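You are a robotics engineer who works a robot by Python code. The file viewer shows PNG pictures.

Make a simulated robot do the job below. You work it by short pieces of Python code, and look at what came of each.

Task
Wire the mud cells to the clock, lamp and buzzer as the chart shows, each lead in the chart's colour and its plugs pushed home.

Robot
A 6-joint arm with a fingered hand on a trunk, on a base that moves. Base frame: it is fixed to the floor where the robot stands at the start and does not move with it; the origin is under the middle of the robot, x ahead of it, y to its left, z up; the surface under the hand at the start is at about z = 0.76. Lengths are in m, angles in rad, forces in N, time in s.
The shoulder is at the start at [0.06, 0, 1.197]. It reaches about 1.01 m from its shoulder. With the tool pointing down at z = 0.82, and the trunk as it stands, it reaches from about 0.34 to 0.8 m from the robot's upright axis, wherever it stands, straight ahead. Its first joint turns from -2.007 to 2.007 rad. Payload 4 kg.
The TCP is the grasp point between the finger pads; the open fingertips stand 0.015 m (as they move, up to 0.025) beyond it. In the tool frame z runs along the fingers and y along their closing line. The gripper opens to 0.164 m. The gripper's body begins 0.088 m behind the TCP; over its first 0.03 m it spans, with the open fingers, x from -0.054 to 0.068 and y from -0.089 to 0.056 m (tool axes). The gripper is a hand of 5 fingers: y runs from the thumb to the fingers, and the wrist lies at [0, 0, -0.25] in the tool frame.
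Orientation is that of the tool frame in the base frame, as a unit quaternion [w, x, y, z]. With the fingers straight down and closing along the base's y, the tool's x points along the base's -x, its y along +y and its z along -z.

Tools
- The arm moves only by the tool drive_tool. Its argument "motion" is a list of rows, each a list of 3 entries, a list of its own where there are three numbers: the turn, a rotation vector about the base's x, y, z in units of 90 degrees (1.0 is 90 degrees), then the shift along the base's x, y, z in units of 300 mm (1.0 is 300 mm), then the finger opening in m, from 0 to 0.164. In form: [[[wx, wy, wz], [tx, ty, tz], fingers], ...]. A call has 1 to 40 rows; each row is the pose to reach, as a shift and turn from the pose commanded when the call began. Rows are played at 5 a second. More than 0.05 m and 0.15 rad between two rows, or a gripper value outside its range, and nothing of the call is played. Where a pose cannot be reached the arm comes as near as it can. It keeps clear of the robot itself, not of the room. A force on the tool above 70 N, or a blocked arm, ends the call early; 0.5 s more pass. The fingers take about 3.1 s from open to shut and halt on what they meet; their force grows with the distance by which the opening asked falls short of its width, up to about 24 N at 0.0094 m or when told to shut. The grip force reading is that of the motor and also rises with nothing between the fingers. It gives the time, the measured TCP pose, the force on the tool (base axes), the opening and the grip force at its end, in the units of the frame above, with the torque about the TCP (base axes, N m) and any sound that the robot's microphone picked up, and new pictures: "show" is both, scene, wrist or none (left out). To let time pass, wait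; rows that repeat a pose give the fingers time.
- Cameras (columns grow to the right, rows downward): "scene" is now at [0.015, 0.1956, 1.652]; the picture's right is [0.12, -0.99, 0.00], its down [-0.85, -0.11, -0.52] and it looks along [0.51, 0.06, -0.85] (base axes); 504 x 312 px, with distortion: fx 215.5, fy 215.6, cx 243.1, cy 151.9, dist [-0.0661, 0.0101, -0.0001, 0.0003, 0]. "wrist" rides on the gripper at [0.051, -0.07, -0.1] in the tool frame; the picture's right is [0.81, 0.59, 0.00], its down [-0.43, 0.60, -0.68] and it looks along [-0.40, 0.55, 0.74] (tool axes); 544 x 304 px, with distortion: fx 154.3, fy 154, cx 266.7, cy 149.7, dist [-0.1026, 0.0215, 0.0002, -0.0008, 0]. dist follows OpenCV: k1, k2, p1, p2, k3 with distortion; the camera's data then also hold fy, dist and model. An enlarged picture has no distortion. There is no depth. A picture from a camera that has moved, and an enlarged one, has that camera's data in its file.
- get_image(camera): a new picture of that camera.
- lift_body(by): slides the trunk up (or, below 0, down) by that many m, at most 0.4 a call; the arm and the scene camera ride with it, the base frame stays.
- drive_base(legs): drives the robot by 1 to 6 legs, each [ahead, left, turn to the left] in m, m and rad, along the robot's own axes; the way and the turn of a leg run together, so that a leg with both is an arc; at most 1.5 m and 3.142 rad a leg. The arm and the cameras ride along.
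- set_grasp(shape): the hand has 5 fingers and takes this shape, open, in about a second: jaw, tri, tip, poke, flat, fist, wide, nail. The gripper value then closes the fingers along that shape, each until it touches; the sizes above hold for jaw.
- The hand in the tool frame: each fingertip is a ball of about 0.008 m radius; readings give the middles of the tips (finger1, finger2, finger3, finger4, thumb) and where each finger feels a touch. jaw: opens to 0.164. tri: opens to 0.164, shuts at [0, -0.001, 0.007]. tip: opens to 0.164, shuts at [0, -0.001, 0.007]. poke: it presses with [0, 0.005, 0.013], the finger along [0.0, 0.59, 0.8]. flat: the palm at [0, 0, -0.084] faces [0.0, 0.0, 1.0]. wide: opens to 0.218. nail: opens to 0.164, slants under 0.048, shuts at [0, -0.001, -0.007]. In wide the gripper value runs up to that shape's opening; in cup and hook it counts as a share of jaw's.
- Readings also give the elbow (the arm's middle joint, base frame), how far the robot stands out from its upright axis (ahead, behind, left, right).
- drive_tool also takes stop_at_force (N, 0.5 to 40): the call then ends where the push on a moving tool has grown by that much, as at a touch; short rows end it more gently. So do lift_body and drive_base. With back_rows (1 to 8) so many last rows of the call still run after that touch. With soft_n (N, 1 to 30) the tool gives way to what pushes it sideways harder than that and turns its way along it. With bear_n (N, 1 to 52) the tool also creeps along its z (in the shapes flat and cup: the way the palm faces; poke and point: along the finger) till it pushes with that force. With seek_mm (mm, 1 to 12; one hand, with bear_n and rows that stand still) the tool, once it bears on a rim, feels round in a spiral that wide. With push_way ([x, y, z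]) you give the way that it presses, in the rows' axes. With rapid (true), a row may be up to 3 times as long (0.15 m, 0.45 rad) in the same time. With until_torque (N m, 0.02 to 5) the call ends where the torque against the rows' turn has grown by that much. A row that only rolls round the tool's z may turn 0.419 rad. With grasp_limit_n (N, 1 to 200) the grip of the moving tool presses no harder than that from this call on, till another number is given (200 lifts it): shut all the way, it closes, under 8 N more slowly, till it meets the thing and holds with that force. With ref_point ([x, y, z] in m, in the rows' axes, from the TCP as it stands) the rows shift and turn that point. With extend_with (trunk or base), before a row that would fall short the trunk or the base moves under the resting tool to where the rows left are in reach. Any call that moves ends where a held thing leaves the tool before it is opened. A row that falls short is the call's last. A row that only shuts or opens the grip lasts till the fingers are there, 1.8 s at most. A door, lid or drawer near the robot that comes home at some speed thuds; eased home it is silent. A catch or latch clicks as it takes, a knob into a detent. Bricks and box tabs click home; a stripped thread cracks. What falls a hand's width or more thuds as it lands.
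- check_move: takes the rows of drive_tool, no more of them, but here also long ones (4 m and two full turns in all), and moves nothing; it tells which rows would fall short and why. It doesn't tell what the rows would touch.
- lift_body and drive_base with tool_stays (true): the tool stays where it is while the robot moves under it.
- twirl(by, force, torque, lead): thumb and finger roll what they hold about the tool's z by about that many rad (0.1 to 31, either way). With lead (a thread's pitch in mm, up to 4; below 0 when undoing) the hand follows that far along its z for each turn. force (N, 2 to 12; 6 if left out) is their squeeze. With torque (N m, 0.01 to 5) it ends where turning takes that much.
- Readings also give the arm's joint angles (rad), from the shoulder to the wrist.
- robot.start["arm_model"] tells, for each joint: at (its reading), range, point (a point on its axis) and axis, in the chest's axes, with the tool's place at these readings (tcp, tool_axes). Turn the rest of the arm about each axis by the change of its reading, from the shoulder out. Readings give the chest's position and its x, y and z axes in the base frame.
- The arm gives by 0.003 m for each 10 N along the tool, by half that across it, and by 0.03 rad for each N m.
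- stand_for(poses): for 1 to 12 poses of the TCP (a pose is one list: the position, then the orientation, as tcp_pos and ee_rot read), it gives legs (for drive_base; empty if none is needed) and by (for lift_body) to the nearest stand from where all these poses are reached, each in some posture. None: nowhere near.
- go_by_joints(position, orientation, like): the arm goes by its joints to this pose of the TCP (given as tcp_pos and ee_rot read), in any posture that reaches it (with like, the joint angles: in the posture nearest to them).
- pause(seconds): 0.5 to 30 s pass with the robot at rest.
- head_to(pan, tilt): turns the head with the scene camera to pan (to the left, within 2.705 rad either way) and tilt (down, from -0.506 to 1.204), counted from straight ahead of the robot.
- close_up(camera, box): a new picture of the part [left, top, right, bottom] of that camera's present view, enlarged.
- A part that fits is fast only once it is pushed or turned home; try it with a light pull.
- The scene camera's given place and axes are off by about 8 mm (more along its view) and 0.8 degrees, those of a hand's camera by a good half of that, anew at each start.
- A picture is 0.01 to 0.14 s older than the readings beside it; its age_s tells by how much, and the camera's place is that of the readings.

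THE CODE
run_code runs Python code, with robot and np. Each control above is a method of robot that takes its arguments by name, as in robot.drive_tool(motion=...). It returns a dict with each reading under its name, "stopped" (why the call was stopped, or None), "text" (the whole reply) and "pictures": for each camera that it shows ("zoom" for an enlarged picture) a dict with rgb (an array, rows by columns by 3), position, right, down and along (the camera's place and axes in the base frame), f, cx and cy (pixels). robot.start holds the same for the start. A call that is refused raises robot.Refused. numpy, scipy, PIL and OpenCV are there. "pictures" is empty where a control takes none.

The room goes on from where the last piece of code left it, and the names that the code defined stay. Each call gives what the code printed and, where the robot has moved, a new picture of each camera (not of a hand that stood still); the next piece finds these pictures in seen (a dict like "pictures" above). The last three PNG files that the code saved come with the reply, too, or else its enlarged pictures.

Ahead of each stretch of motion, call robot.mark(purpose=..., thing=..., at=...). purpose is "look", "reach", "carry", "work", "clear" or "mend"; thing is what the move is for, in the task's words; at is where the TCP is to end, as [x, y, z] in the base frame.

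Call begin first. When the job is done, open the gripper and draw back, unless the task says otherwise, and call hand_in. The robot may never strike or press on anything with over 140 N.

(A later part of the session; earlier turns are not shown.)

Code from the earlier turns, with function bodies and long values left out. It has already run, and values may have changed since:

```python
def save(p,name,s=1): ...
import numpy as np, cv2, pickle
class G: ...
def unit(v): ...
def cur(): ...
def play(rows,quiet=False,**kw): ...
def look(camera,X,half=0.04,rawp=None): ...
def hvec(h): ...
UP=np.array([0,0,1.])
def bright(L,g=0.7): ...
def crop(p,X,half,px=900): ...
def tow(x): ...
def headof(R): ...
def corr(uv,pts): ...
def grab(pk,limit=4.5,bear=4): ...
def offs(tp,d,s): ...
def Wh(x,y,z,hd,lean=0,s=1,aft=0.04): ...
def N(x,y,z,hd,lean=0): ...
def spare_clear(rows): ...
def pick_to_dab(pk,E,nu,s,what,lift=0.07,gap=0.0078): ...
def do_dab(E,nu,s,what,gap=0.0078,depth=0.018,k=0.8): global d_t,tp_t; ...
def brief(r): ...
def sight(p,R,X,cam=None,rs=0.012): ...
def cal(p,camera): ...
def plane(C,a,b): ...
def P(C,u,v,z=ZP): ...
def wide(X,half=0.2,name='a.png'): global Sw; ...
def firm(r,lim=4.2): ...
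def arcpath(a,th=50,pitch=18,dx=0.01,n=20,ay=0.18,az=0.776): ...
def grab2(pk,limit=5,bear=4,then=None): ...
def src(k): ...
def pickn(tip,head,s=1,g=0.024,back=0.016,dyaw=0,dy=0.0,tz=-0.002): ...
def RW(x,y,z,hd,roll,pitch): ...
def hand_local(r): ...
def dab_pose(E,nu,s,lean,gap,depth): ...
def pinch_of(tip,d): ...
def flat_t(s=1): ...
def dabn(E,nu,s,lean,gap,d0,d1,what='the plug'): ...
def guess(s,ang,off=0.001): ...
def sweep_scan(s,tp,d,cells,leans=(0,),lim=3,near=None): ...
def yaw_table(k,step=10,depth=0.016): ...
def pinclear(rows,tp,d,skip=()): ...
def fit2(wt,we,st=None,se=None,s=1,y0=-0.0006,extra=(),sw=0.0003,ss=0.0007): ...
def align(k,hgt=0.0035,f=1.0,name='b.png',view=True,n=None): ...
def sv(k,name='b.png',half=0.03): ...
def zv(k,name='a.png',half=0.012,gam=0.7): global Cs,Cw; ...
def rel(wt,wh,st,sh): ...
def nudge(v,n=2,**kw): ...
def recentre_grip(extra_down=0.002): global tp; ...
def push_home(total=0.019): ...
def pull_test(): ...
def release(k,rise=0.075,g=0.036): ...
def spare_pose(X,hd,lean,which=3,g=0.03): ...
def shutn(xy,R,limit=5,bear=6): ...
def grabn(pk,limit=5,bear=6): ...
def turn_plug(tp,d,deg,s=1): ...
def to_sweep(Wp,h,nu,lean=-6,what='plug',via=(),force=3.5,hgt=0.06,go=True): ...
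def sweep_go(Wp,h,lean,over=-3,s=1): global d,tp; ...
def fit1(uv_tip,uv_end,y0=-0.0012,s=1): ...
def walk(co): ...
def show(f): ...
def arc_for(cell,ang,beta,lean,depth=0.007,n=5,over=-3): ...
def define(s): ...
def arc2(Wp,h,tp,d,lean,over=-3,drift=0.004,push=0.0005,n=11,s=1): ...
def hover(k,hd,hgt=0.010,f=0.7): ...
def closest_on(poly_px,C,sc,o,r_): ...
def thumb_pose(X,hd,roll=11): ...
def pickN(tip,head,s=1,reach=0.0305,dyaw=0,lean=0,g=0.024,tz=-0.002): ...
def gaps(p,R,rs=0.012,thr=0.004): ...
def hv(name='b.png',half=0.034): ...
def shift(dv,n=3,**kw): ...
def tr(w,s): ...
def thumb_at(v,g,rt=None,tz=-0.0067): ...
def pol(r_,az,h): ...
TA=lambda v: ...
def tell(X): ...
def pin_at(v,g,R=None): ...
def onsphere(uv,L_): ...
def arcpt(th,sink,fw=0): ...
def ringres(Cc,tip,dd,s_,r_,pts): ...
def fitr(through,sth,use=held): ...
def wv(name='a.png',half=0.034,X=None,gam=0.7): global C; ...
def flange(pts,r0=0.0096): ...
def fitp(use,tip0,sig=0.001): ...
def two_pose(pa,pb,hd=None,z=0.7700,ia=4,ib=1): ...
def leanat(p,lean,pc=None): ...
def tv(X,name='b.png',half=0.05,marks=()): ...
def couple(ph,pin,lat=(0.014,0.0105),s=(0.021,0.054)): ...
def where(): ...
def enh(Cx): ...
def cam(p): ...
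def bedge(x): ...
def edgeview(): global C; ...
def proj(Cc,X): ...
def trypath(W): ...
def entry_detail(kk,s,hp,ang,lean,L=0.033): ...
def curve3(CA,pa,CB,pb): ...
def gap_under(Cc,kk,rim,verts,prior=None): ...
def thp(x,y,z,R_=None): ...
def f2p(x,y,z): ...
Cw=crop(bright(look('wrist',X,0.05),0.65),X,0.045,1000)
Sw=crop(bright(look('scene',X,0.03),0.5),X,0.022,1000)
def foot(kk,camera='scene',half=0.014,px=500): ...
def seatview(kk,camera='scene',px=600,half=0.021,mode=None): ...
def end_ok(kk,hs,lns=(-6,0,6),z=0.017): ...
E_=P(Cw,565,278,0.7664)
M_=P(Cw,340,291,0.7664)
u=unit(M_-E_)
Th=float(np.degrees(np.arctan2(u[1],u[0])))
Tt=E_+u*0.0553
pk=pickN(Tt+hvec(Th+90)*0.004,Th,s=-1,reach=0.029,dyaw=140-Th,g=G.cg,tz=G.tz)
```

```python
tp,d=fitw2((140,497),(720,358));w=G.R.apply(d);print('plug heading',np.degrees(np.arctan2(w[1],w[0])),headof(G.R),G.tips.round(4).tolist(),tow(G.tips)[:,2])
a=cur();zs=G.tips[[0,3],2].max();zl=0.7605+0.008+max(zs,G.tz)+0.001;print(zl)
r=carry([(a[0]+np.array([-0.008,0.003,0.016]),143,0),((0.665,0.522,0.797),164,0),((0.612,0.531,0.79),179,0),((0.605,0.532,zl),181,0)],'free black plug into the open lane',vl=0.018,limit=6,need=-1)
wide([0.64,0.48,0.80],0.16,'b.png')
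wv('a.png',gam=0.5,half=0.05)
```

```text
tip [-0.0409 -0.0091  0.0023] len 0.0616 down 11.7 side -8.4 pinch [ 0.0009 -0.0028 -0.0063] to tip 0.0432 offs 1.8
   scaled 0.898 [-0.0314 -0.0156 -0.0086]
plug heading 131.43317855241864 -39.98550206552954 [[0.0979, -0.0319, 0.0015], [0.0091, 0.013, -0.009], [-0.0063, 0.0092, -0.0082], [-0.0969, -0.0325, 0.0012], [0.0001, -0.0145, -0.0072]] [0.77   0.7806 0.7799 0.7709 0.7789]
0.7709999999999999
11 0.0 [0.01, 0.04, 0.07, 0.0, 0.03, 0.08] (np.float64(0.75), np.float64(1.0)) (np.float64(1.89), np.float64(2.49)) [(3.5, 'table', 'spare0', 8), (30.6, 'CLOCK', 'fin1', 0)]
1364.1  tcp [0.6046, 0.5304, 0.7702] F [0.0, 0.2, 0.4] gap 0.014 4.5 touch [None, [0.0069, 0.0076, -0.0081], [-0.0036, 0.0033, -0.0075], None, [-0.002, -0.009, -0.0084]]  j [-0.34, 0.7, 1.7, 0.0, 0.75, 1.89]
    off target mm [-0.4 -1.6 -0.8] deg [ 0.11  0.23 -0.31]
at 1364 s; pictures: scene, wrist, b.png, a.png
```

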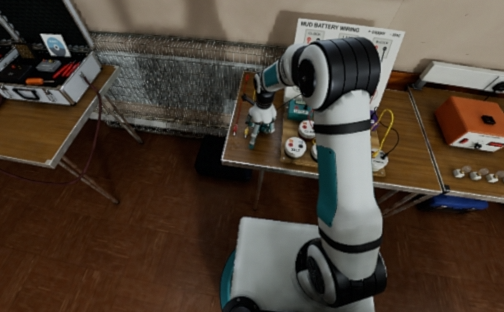

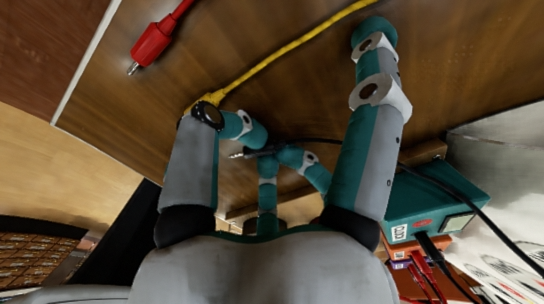

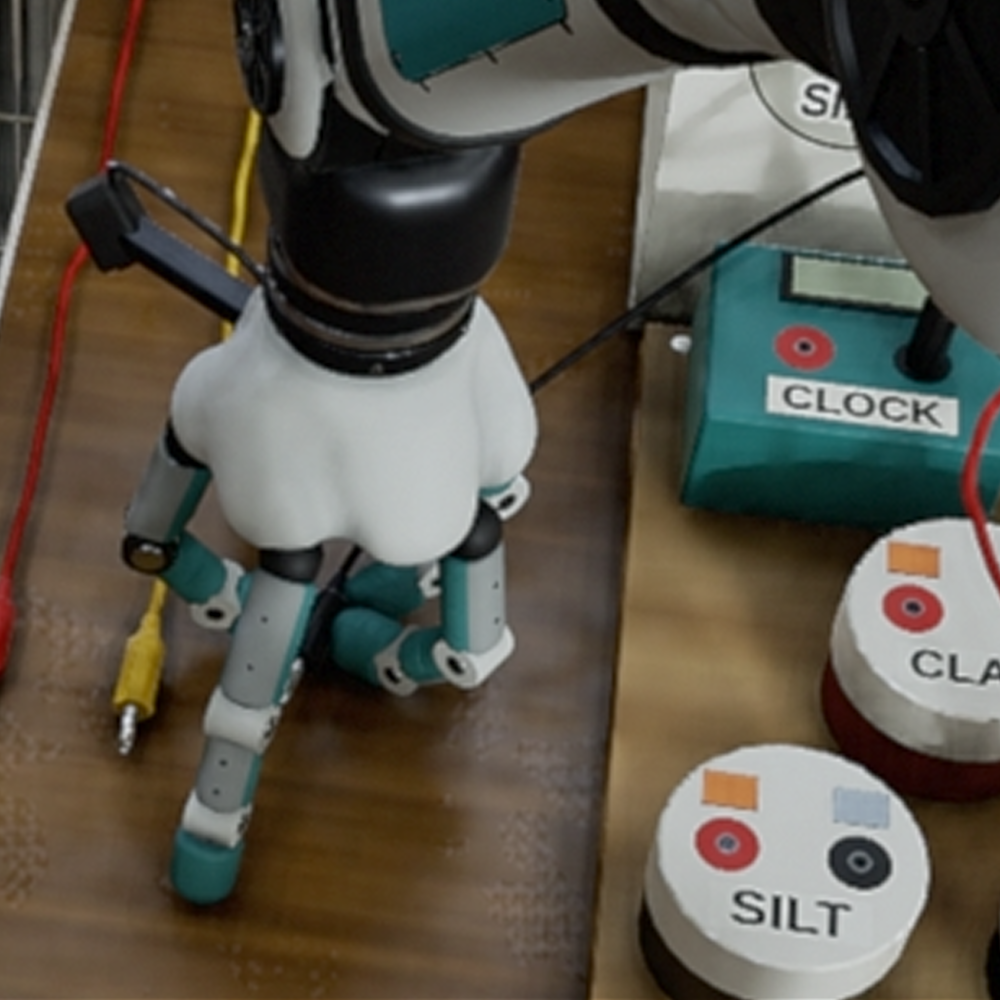

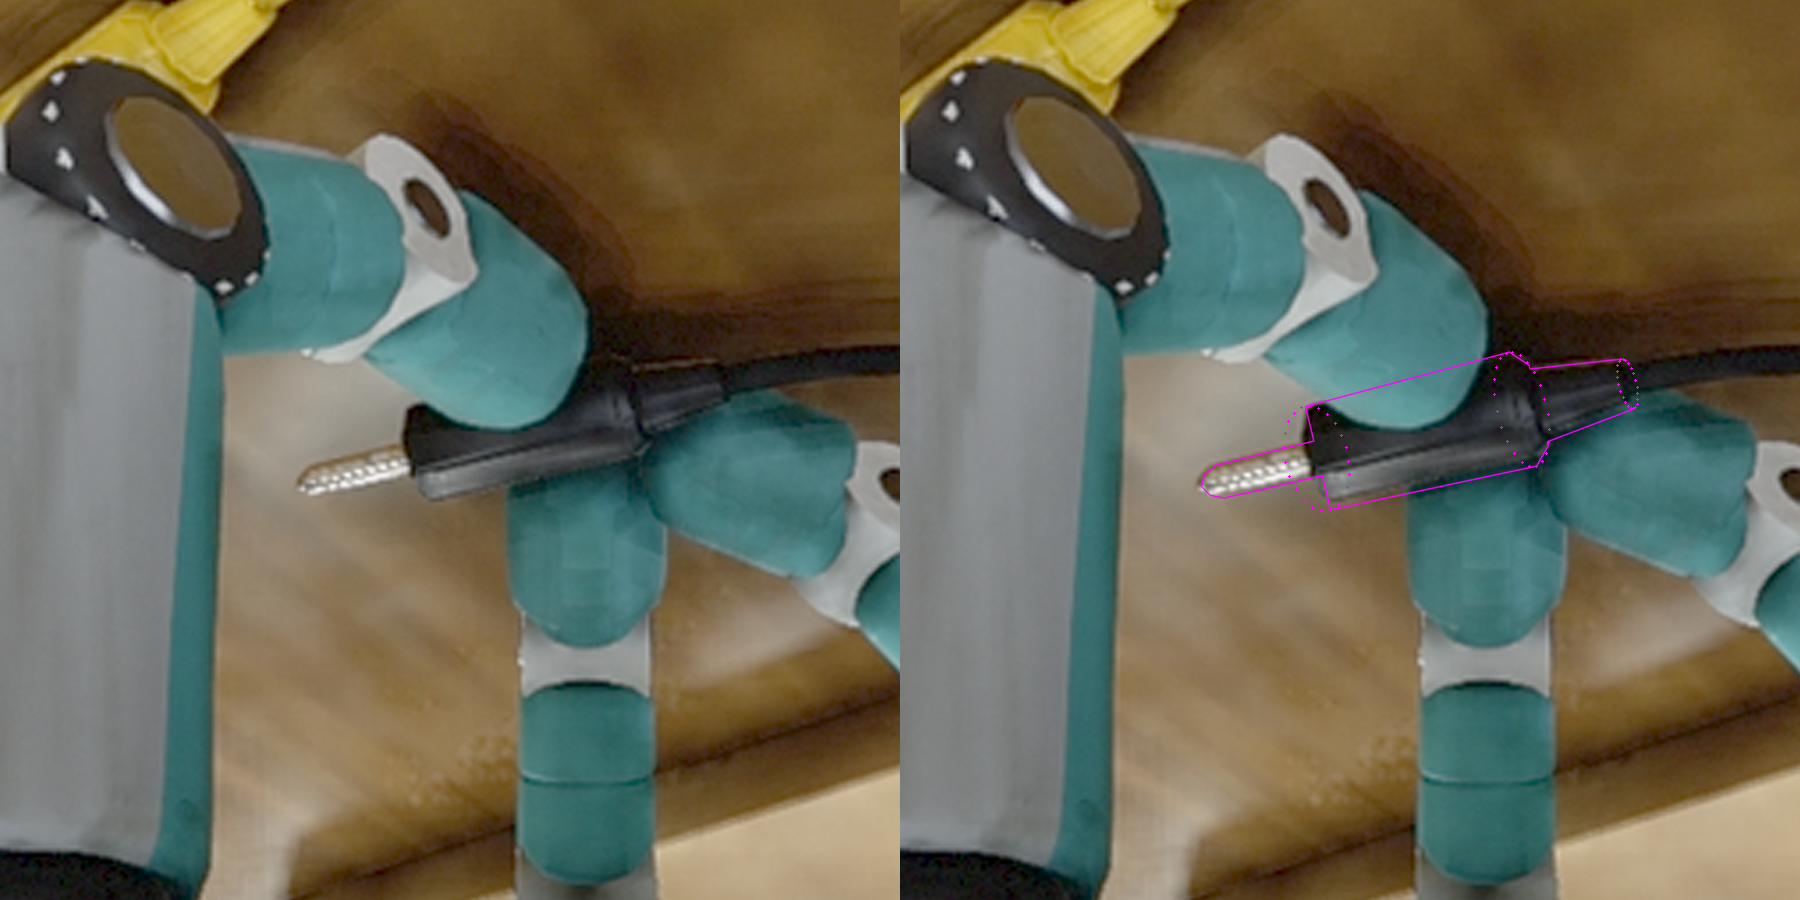

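```python
a=cur();g=0.026
robot.mark(purpose='clear',thing='free black plug',at=[float(v) for v in a[0]+UP*0.04])
r=play([(a[0]-UP*0.001,a[1],0.018),(a[0]-UP*0.003,a[1],g),(a[0]-UP*0.003,a[1],g),(a[0]+UP*0.008,a[1],g),(a[0]+UP*0.026,a[1],g),(a[0]+UP*0.045,a[1],g)],grasp_limit_n=200)
tv(np.array([0.595,0.535,0.767]),'a.png',half=0.06)
X=np.array([0.67,0.47,0.80]);C3=crop(bright(look('wrist',X,0.14),0.6),X,0.13,1000);save(C3['rgb'],'c.png')
wide([0.66,0.46,0.80],0.16,'b.png')
```

```text
1365.8  tcp [0.6038, 0.5315, 0.8145] F [-0.3, -0.1, -0.4] gap 0.0264 0.0 touch None  j [-0.34, 0.61, 1.7, 0.0, 0.83, 1.89]
    off target mm [-1.2 -0.5 -1.5] deg [ 0.11  0.23 -0.31]
at 1366 s; pictures: scene, wrist, a.png, c.png, b.png
```

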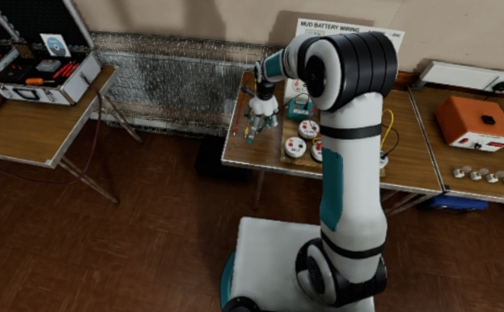

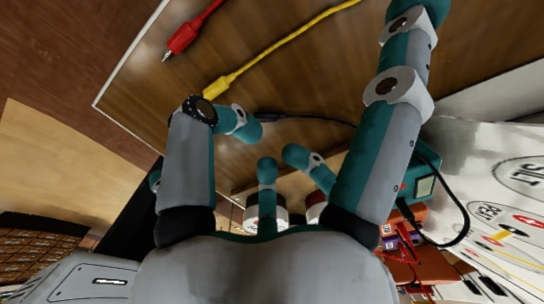

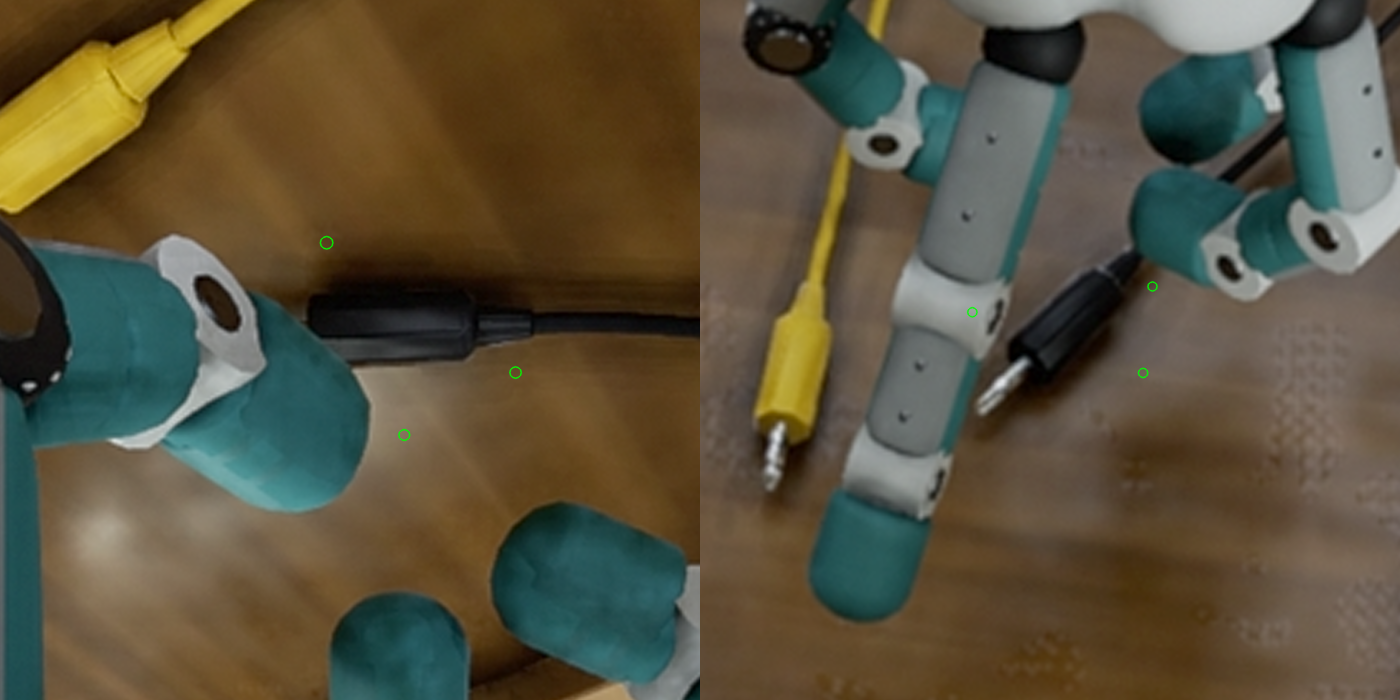

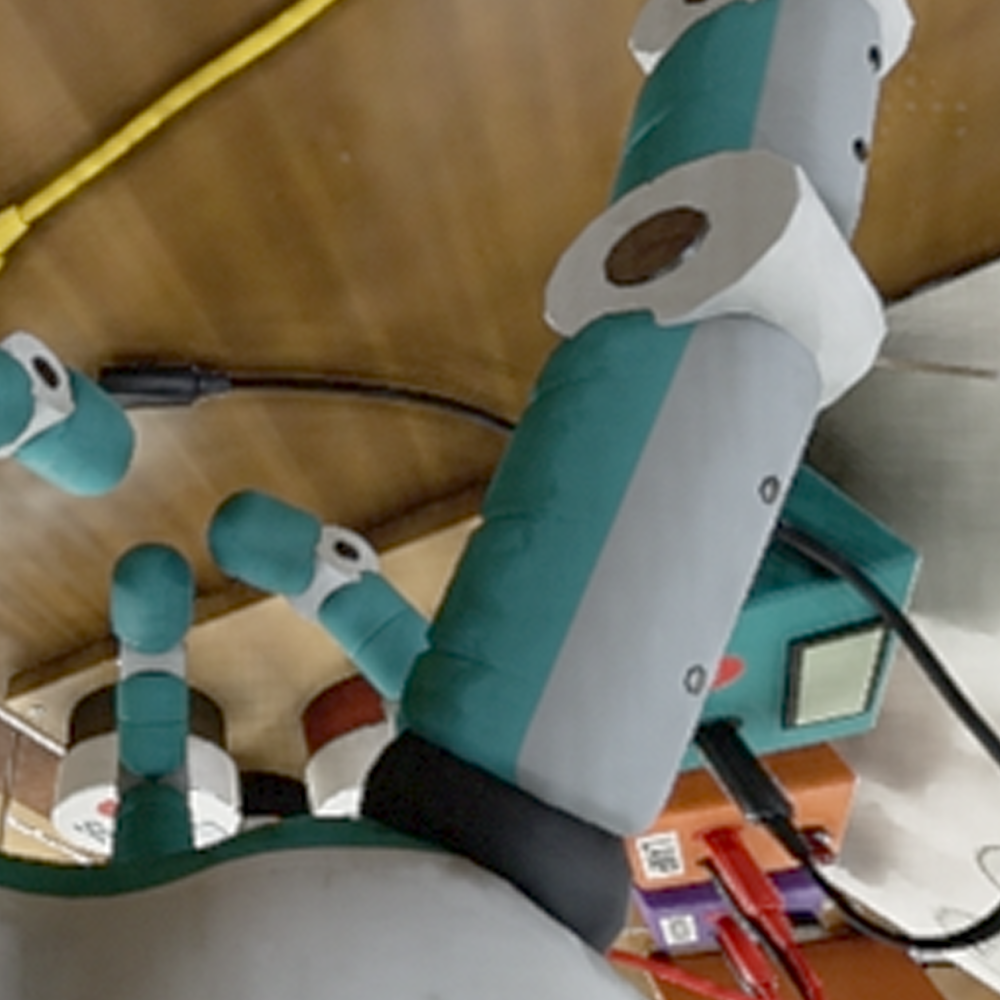

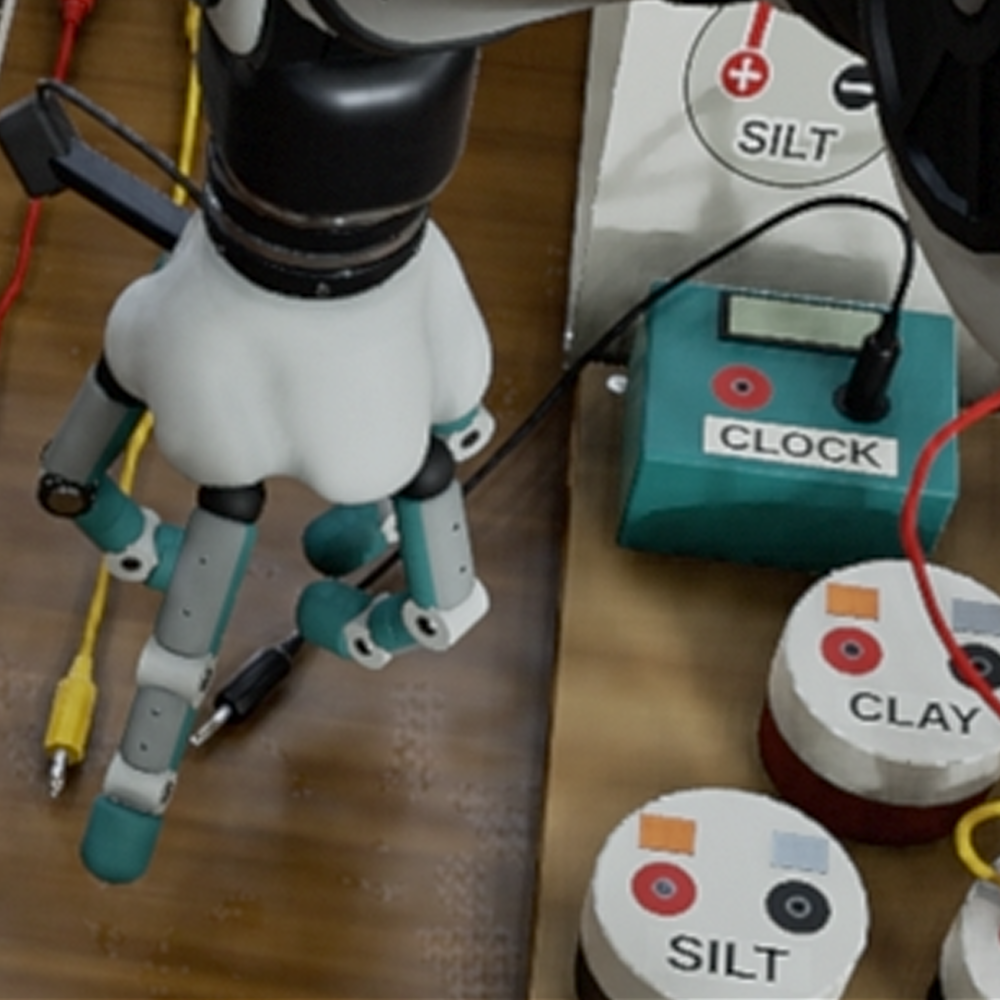

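```python
Tt,Th=lying(None,(533,323),(978,413),(1137,257))
for x in curve3(C3,[(300,383),(400,395),(460,410),(510,430),(790,532),(860,575),(920,650)],Sw,[(300,640),(365,585),(400,555),(470,488),(530,425),(580,368),(660,292),(740,240),(800,207),(850,200)]): print(x)
r=approach(Tt,Th%360,[((0.603,0.54,0.832),45),((0.600,0.543,0.838),105)],'free plug of the black lead',s=1,reach=0.031,dyaw=5,va=0.145)
```

```text
{'we': [0.6231, 0.5211, 0.7664], 'st': [0.5768, 0.5488, 0.7664], 'se': [0.6232, 0.5183, 0.7664]}
tip [0.5768 0.5514 0.7664] head 146.7 length 0.0555
([0.639, 0.508, 0.763], 0.2)
([0.661, 0.489, 0.766], 0.2)
([0.673, 0.479, 0.77], 0.3)
([0.682, 0.47, 0.777], 0.3)
([0.725, 0.429, 0.809], 0.3)
([0.732, 0.418, 0.82], 0.1)
([0.733, 0.407, 0.835], 0.2)
22 0.0 [0.0, 0.04, 0.01, 0.0, 0.04, 0.14] (np.float64(0.76), np.float64(0.87)) (np.float64(-0.73), np.float64(1.83)) [(13.4, 'board', 'spare3', 21), (16.0, 'table', 'tip1', 21), (23.3, 'CLOCK', 'spare3', 20), (25.5, 'SILT', 'spare3', 9)] | at the pick: t/spare0 2.2,t/fin1 5.2,t/tip1 0.0,t/fin2 5.2,t/tip2 0.0,t/spare3 2.2,t/fin4 5.2,t/tip4 0.0
1370.7  tcp [0.6015, 0.5346, 0.7762] F [0.2, -0.4, 0.1] gap 0.0264 0.1 touch None  j [-0.35, 0.68, 1.71, -0.0, 0.75, -0.73]
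    off target mm [-1.8 -0.9 -1. ] deg [-0.03 -0.11  0.02]
at 1371 s; pictures: scene, wrist, b.png
```

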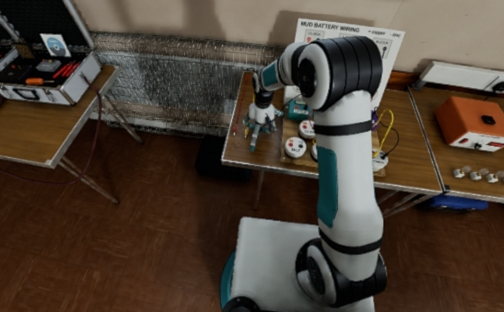

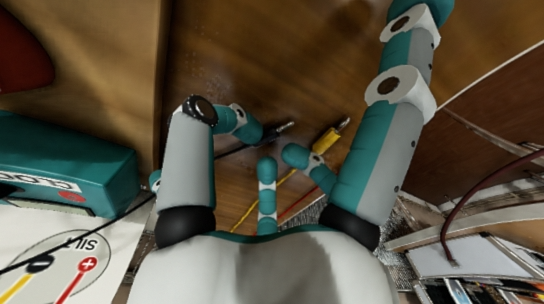

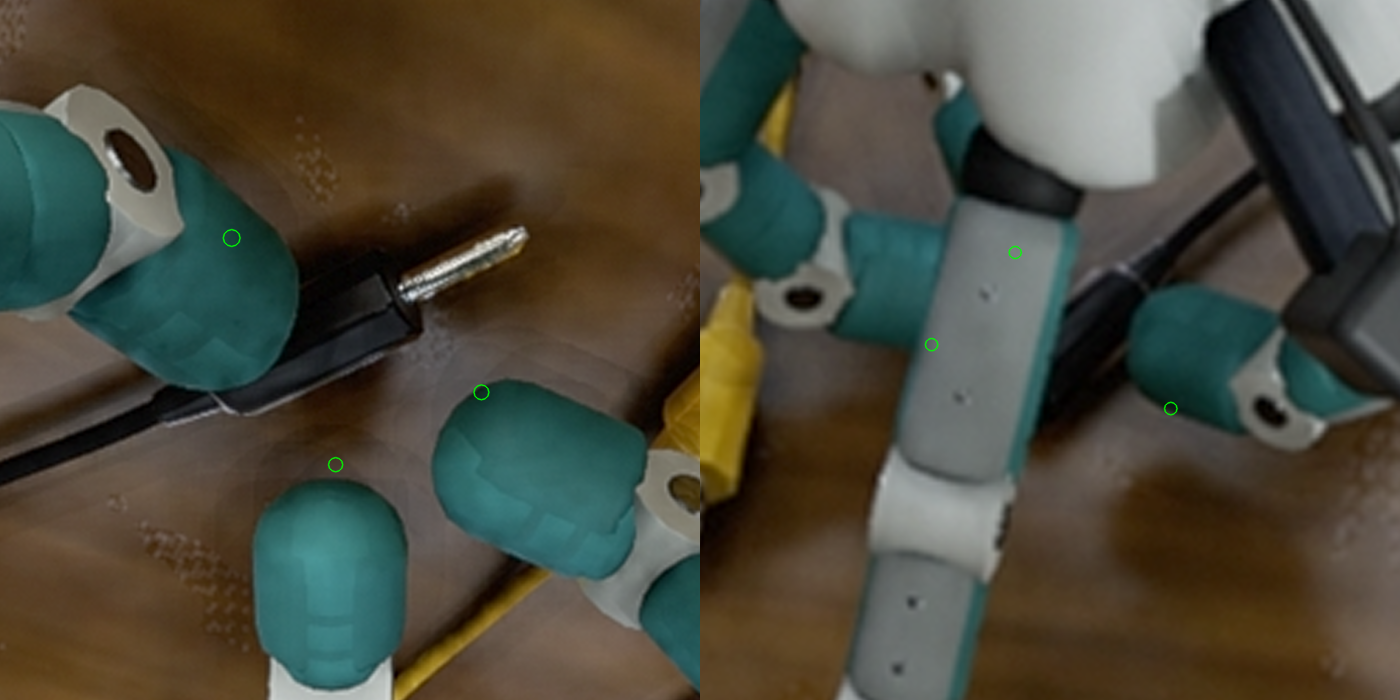

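```python
good=take((528,232),(157,408),None,(1166,250),reach=0.0305,dyaw=4)
print(good,G.r['finger_gap'],G.r.get('touch'))
wv('a.png',gam=0.5)
wide([0.64,0.44,0.81],0.17,'b.png')
```

```text
{'wt': [0.5755, 0.5475, 0.7664], 'we': [0.6208, 0.5172, 0.7664], 'se': [0.6235, 0.5191, 0.7664]}
tip [0.5752 0.5477 0.7664] head 146.2 length 0.0545
   shift [ -0.3  -2.8 -15. ] turn -1.5
   pressed [0.7684 0.7678 0.7683] [0.07, 0.49, 2.3] [None, [0.0126, 0.0174, -0.0003], [-0.0119, 0.0165, 0.0004], None, [0.0002, -0.0219, 0.0007]]
   shut 1374.1 gap 0.0098 4.6 z [0.7705 0.7682 0.768  0.7702 0.768 ] [None, [0.008, 0.0065, -0.0042], [-0.0074, 0.0067, -0.0035], None, [0.0009, -0.009, -0.0043]] [0.09, 0.66, 4.99]
   eased 1375.3 gap 0.0131 force 5.0 [[0.0081, 0.0049, -0.0079], [-0.0078, 0.0048, -0.0084], [0.0004, -0.0084, -0.0084]] GOOD
True 0.0131 [None, [0.0081, 0.0049, -0.0079], [-0.0078, 0.0048, -0.0084], None, [0.0004, -0.0084, -0.0084]]
at 1375 s; pictures: scene, wrist, a.png, b.png
```

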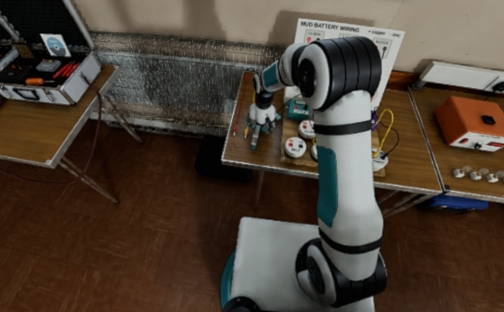

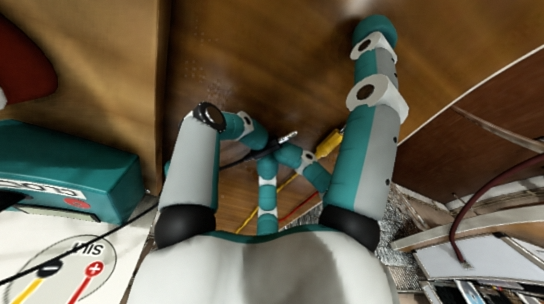

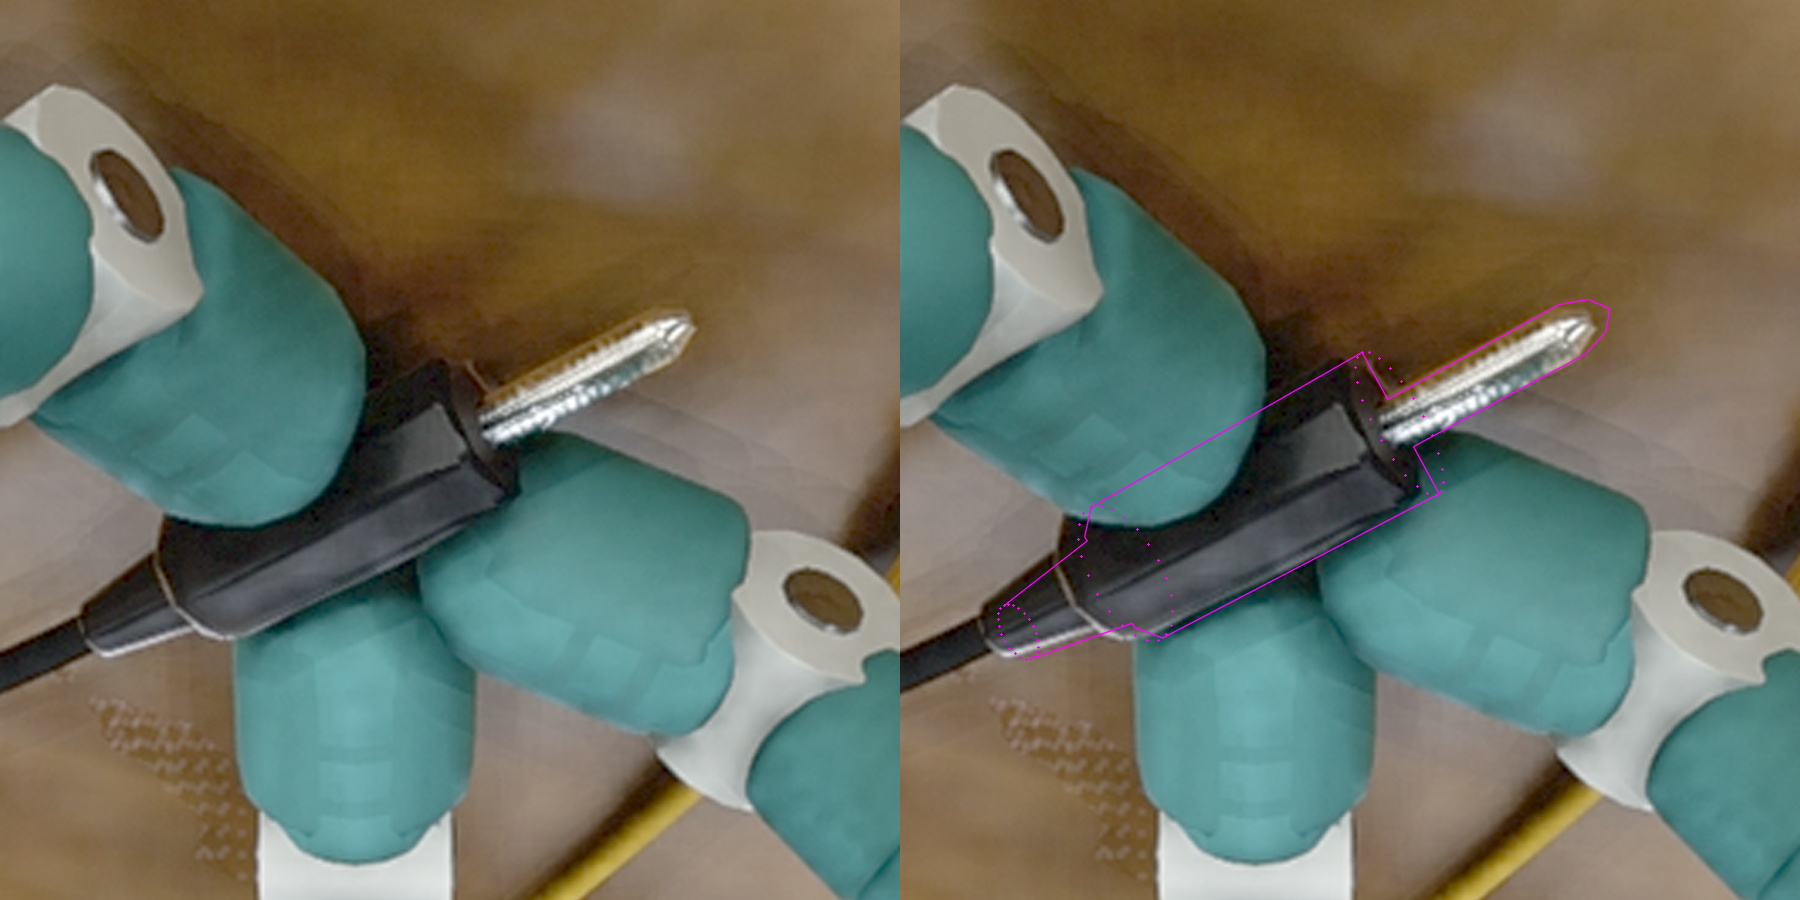

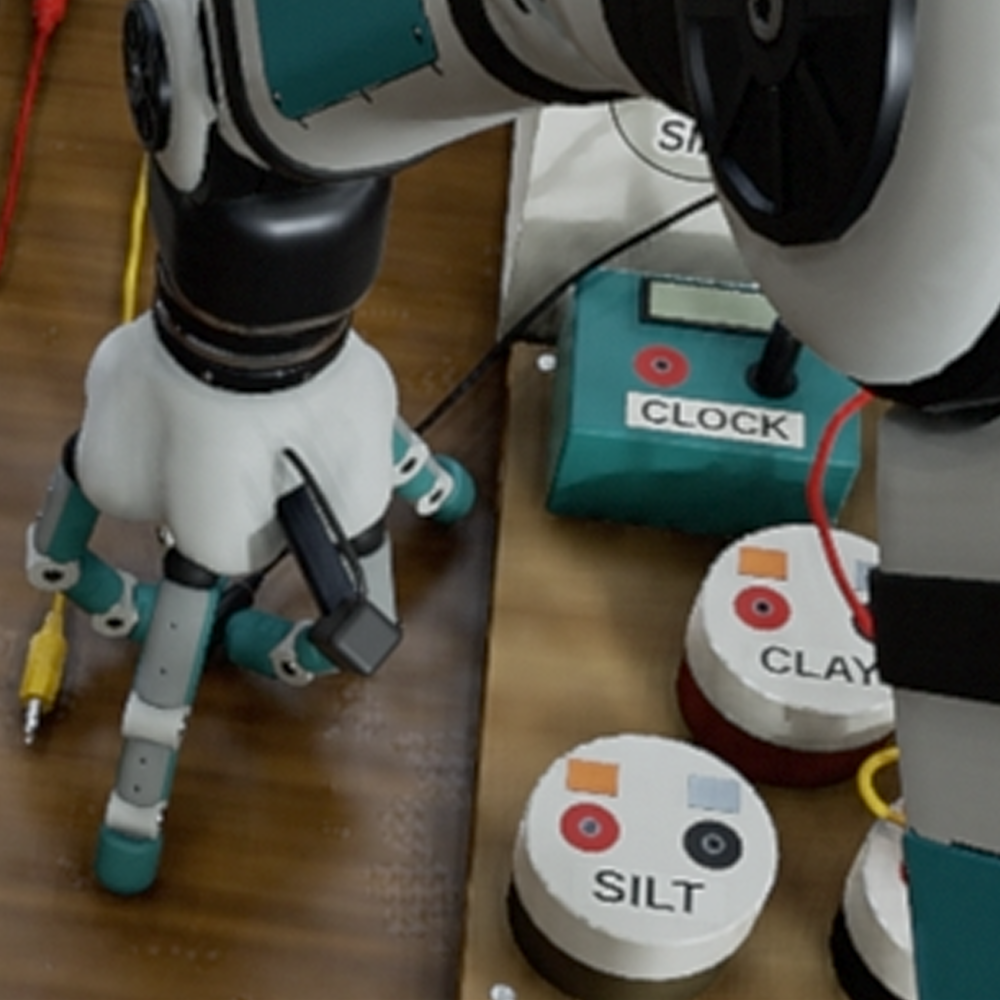

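```python
tp,d=fitw2((692,320),(95,637))
r=to_rim('SILT',95,[((0.595,0.53,0.82),148,4),((0.545,0.49,0.865),125,12)],'black plug',lean=15.5,dH=8,A=0.0215,ang=47)
wide([0.60,0.38,0.84],0.17,'a.png')
```

```text
tip [ 0.0301 -0.0015 -0.0054] len 0.0566 down -1.3 side -0.1 pinch [ 0.0001 -0.0015 -0.0048] to tip 0.0301 offs 3.4
   scaled 0.977 [ 0.0306 -0.0031 -0.0077]
12 0.0 [0.02, 0.08, 0.07, 0.07, 0.02, 0.15] (np.float64(0.68), np.float64(0.78)) (np.float64(-0.71), np.float64(0.5)) [(8.1, 'SILT', 'tip2', 10), (23.7, 'table', 'spare0', 10), (24.8, 'CLOCK', 'spare3', 1), (26.5, 'PEAT', 'spare3', 10)] (24.2, 'SILT', 10) | dab: table/spare0 1.3,SILT/fin2 -0.6,SILT/tip2 -0.8,SILT/spare3 0.4
1378.2  tcp [0.4944, 0.4494, 0.817] F [0.6, -0.3, -0.4] gap 0.0127 4.8 touch [None, [0.0065, 0.0047, -0.0074], [-0.0073, 0.0052, -0.0078], None, [0.0006, -0.0084, -0.0073]]  j [-0.4, 0.37, 2.13, -0.41, 0.74, 0.49]
    off target mm [ 0.1 -0.5  0.2] deg [-0.47  0.15 -0.08]
at 1379 s; pictures: scene, wrist, b.png, a.png
```

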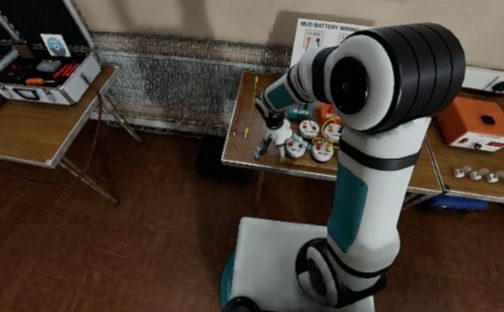

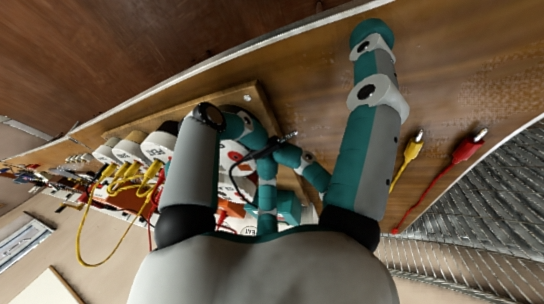

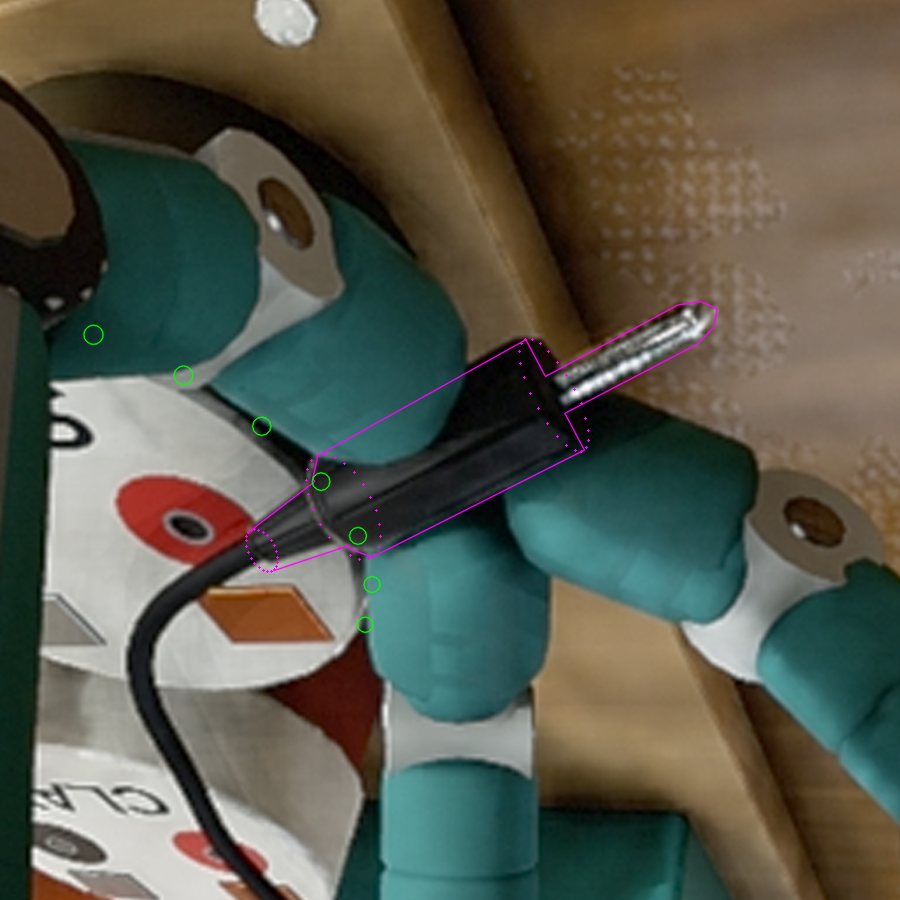

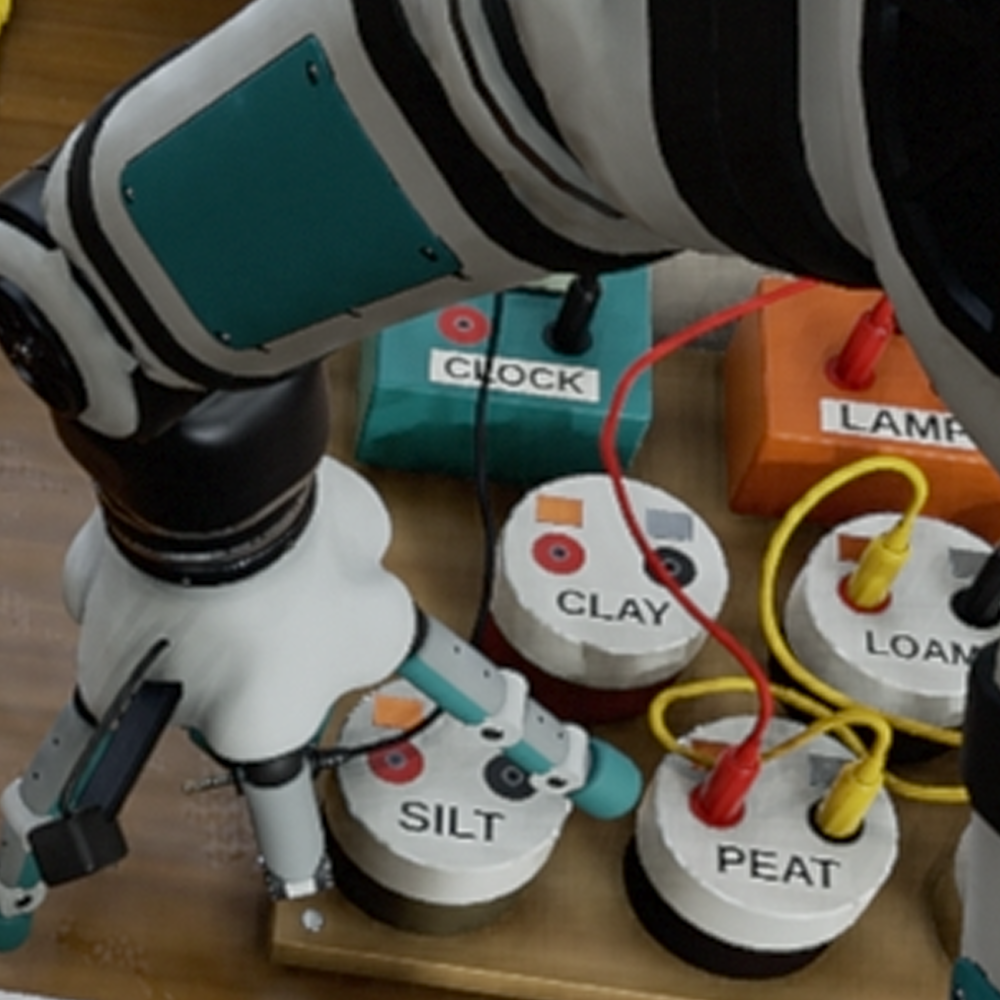

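```python
r=dab_now(A=0.0205,inward=0.001,ang=47,limit=4.5)
wide([0.60,0.38,0.84],0.17,'a.png')
```

```text
table/spare0 -1.3,SILT/fin2 -1.6,SILT/tip2 -2.0,SILT/spare3 -0.7,SILT/tip4 3.4
1380.8  tcp [0.4969, 0.4399, 0.7946] F [0.0, 0.8, 0.7] gap 0.0093 3.4 touch [None, [0.0047, 0.0057, -0.0079], [-0.013, 0.0112, -0.01], None, [0.0015, -0.0081, -0.0081]]  j [-0.38, 0.41, 2.14, -0.44, 0.67, 0.5]
    off target mm [ 0.8 -1.6 -0.5] deg [-0.4  -0.13 -0.09]
at 1381 s; pictures: scene, wrist, b.png, a.png
```

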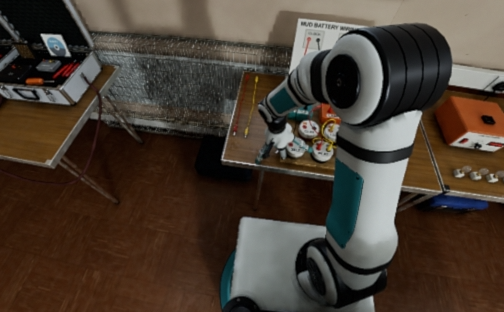

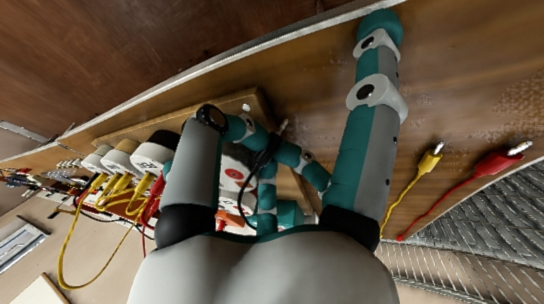

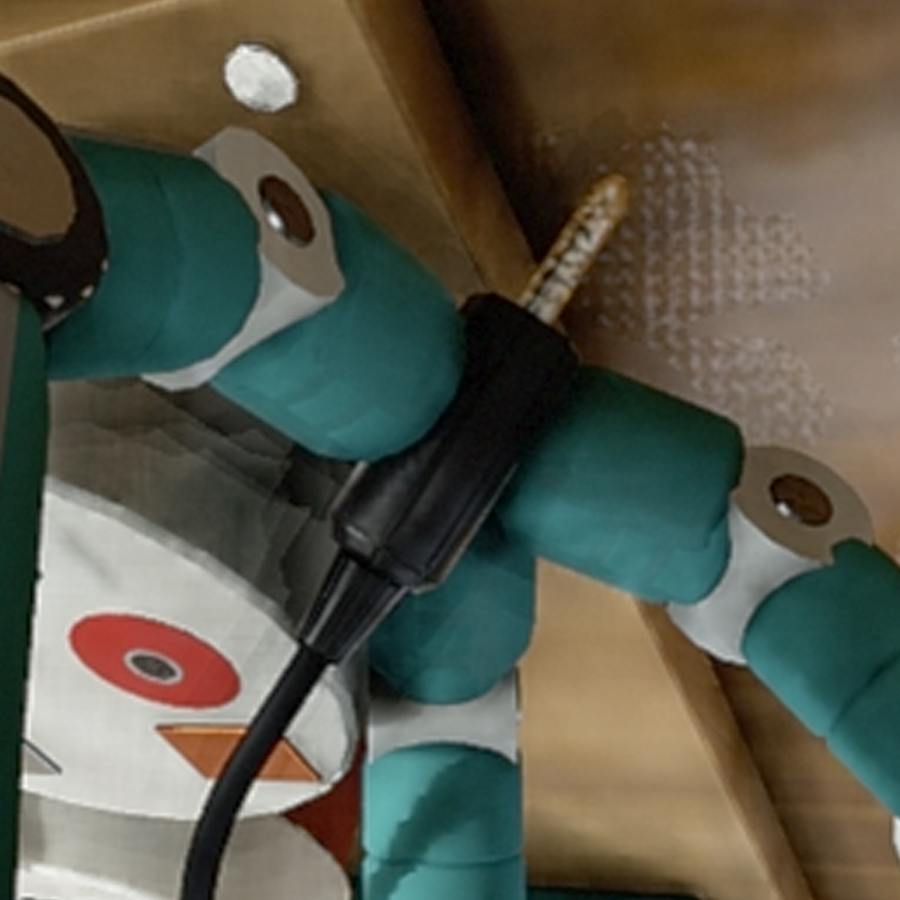

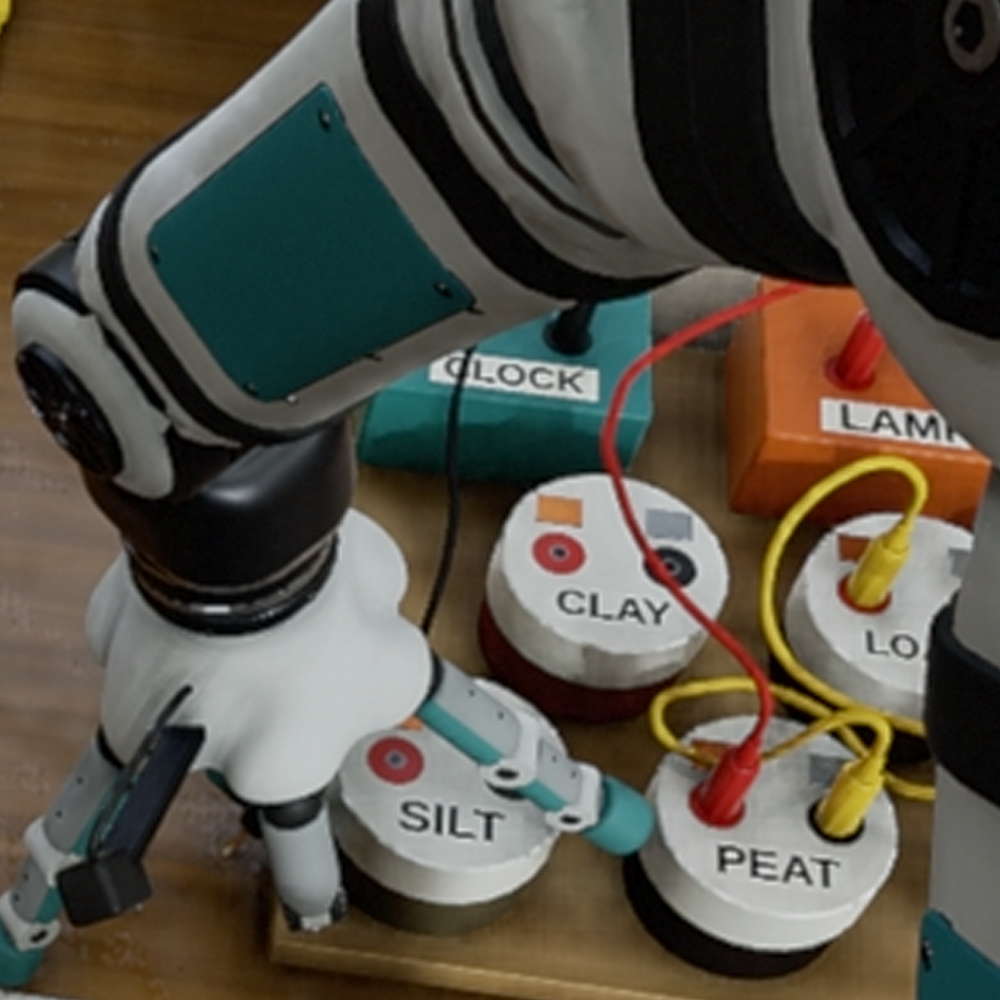

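```python
tp,d=fitw2((621,176),(316,650))
pose_scan((15,18),(78,83,88))
r=to_hole2(84,16,[((0.52,0.447,0.895),97,15),((0.582,0.41,0.905),85,15),((0.594,0.385,0.876),82,16),((0.593,0.345,0.868),82,16)],'black plug to CLAY−',h=0.006,out=0.005,rise=0.045,last=((0,0.012,0.017),(0,0.001,0.008)),vl=0.018)
wide([0.62,0.32,0.86],0.14,'c.png')
```

```text
tip [ 0.0246 -0.0035  0.0174] len 0.058 down 46.9 side -2.7 pinch [ 0.0001 -0.0018 -0.0088] to tip 0.0359 offs -0.7
   scaled 0.954 [ 0.0259 -0.0067  0.0117]
lean 15 slant 62 78(h72): 8 CLAY/spare0, up 13 CLAY/tip1, see 6 | 83(h77): 8 CLAY/spare0, up 13 CLAY/tip1, see 10 | 88(h82): 9 CLAY/spare0, up 13 CLAY/tip1, see 14
lean 18 slant 65 78(h71): 8 CLAY/spare0, up 13 CLAY/tip1, see 2 | 83(h76): 8 CLAY/spare0, up 13 CLAY/tip1, see 6 | 88(h81): 8 CLAY/spare0, up 13 CLAY/tip1, see 10
19 0.0 [0.03, 0.04, 0.05, 0.02, 0.05, 0.02] (np.float64(0.68), np.float64(1.04)) (np.float64(0.43), np.float64(0.51)) [(8.3, 'CLAY', 'spare0', 15), (20.0, 'plug LOAM+', 'fin2', 15), (28.4, 'plug LOAM-', 'spare3', 15), (29.7, 'LOAM', 'tip2', 15)] (25.4, 'CLAY', 12) | end:  [0.5961 0.2955 0.8454]
1385.1  tcp [0.5959, 0.2938, 0.8466] F [0.1, 0.3, -0.8] gap 0.0078 3.4 touch [None, [0.0037, 0.0063, -0.0077], [-0.0025, 0.0061, -0.0098], None, [0.0001, -0.0072, -0.0076]]  j [-0.03, 0.52, 1.79, -0.34, 0.92, 0.46]
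    off target mm [-0.2 -1.7  1.2] deg [-0.12 -0.09  0.07]
at 1385 s; pictures: scene, wrist, a.png, b.png, c.png
```

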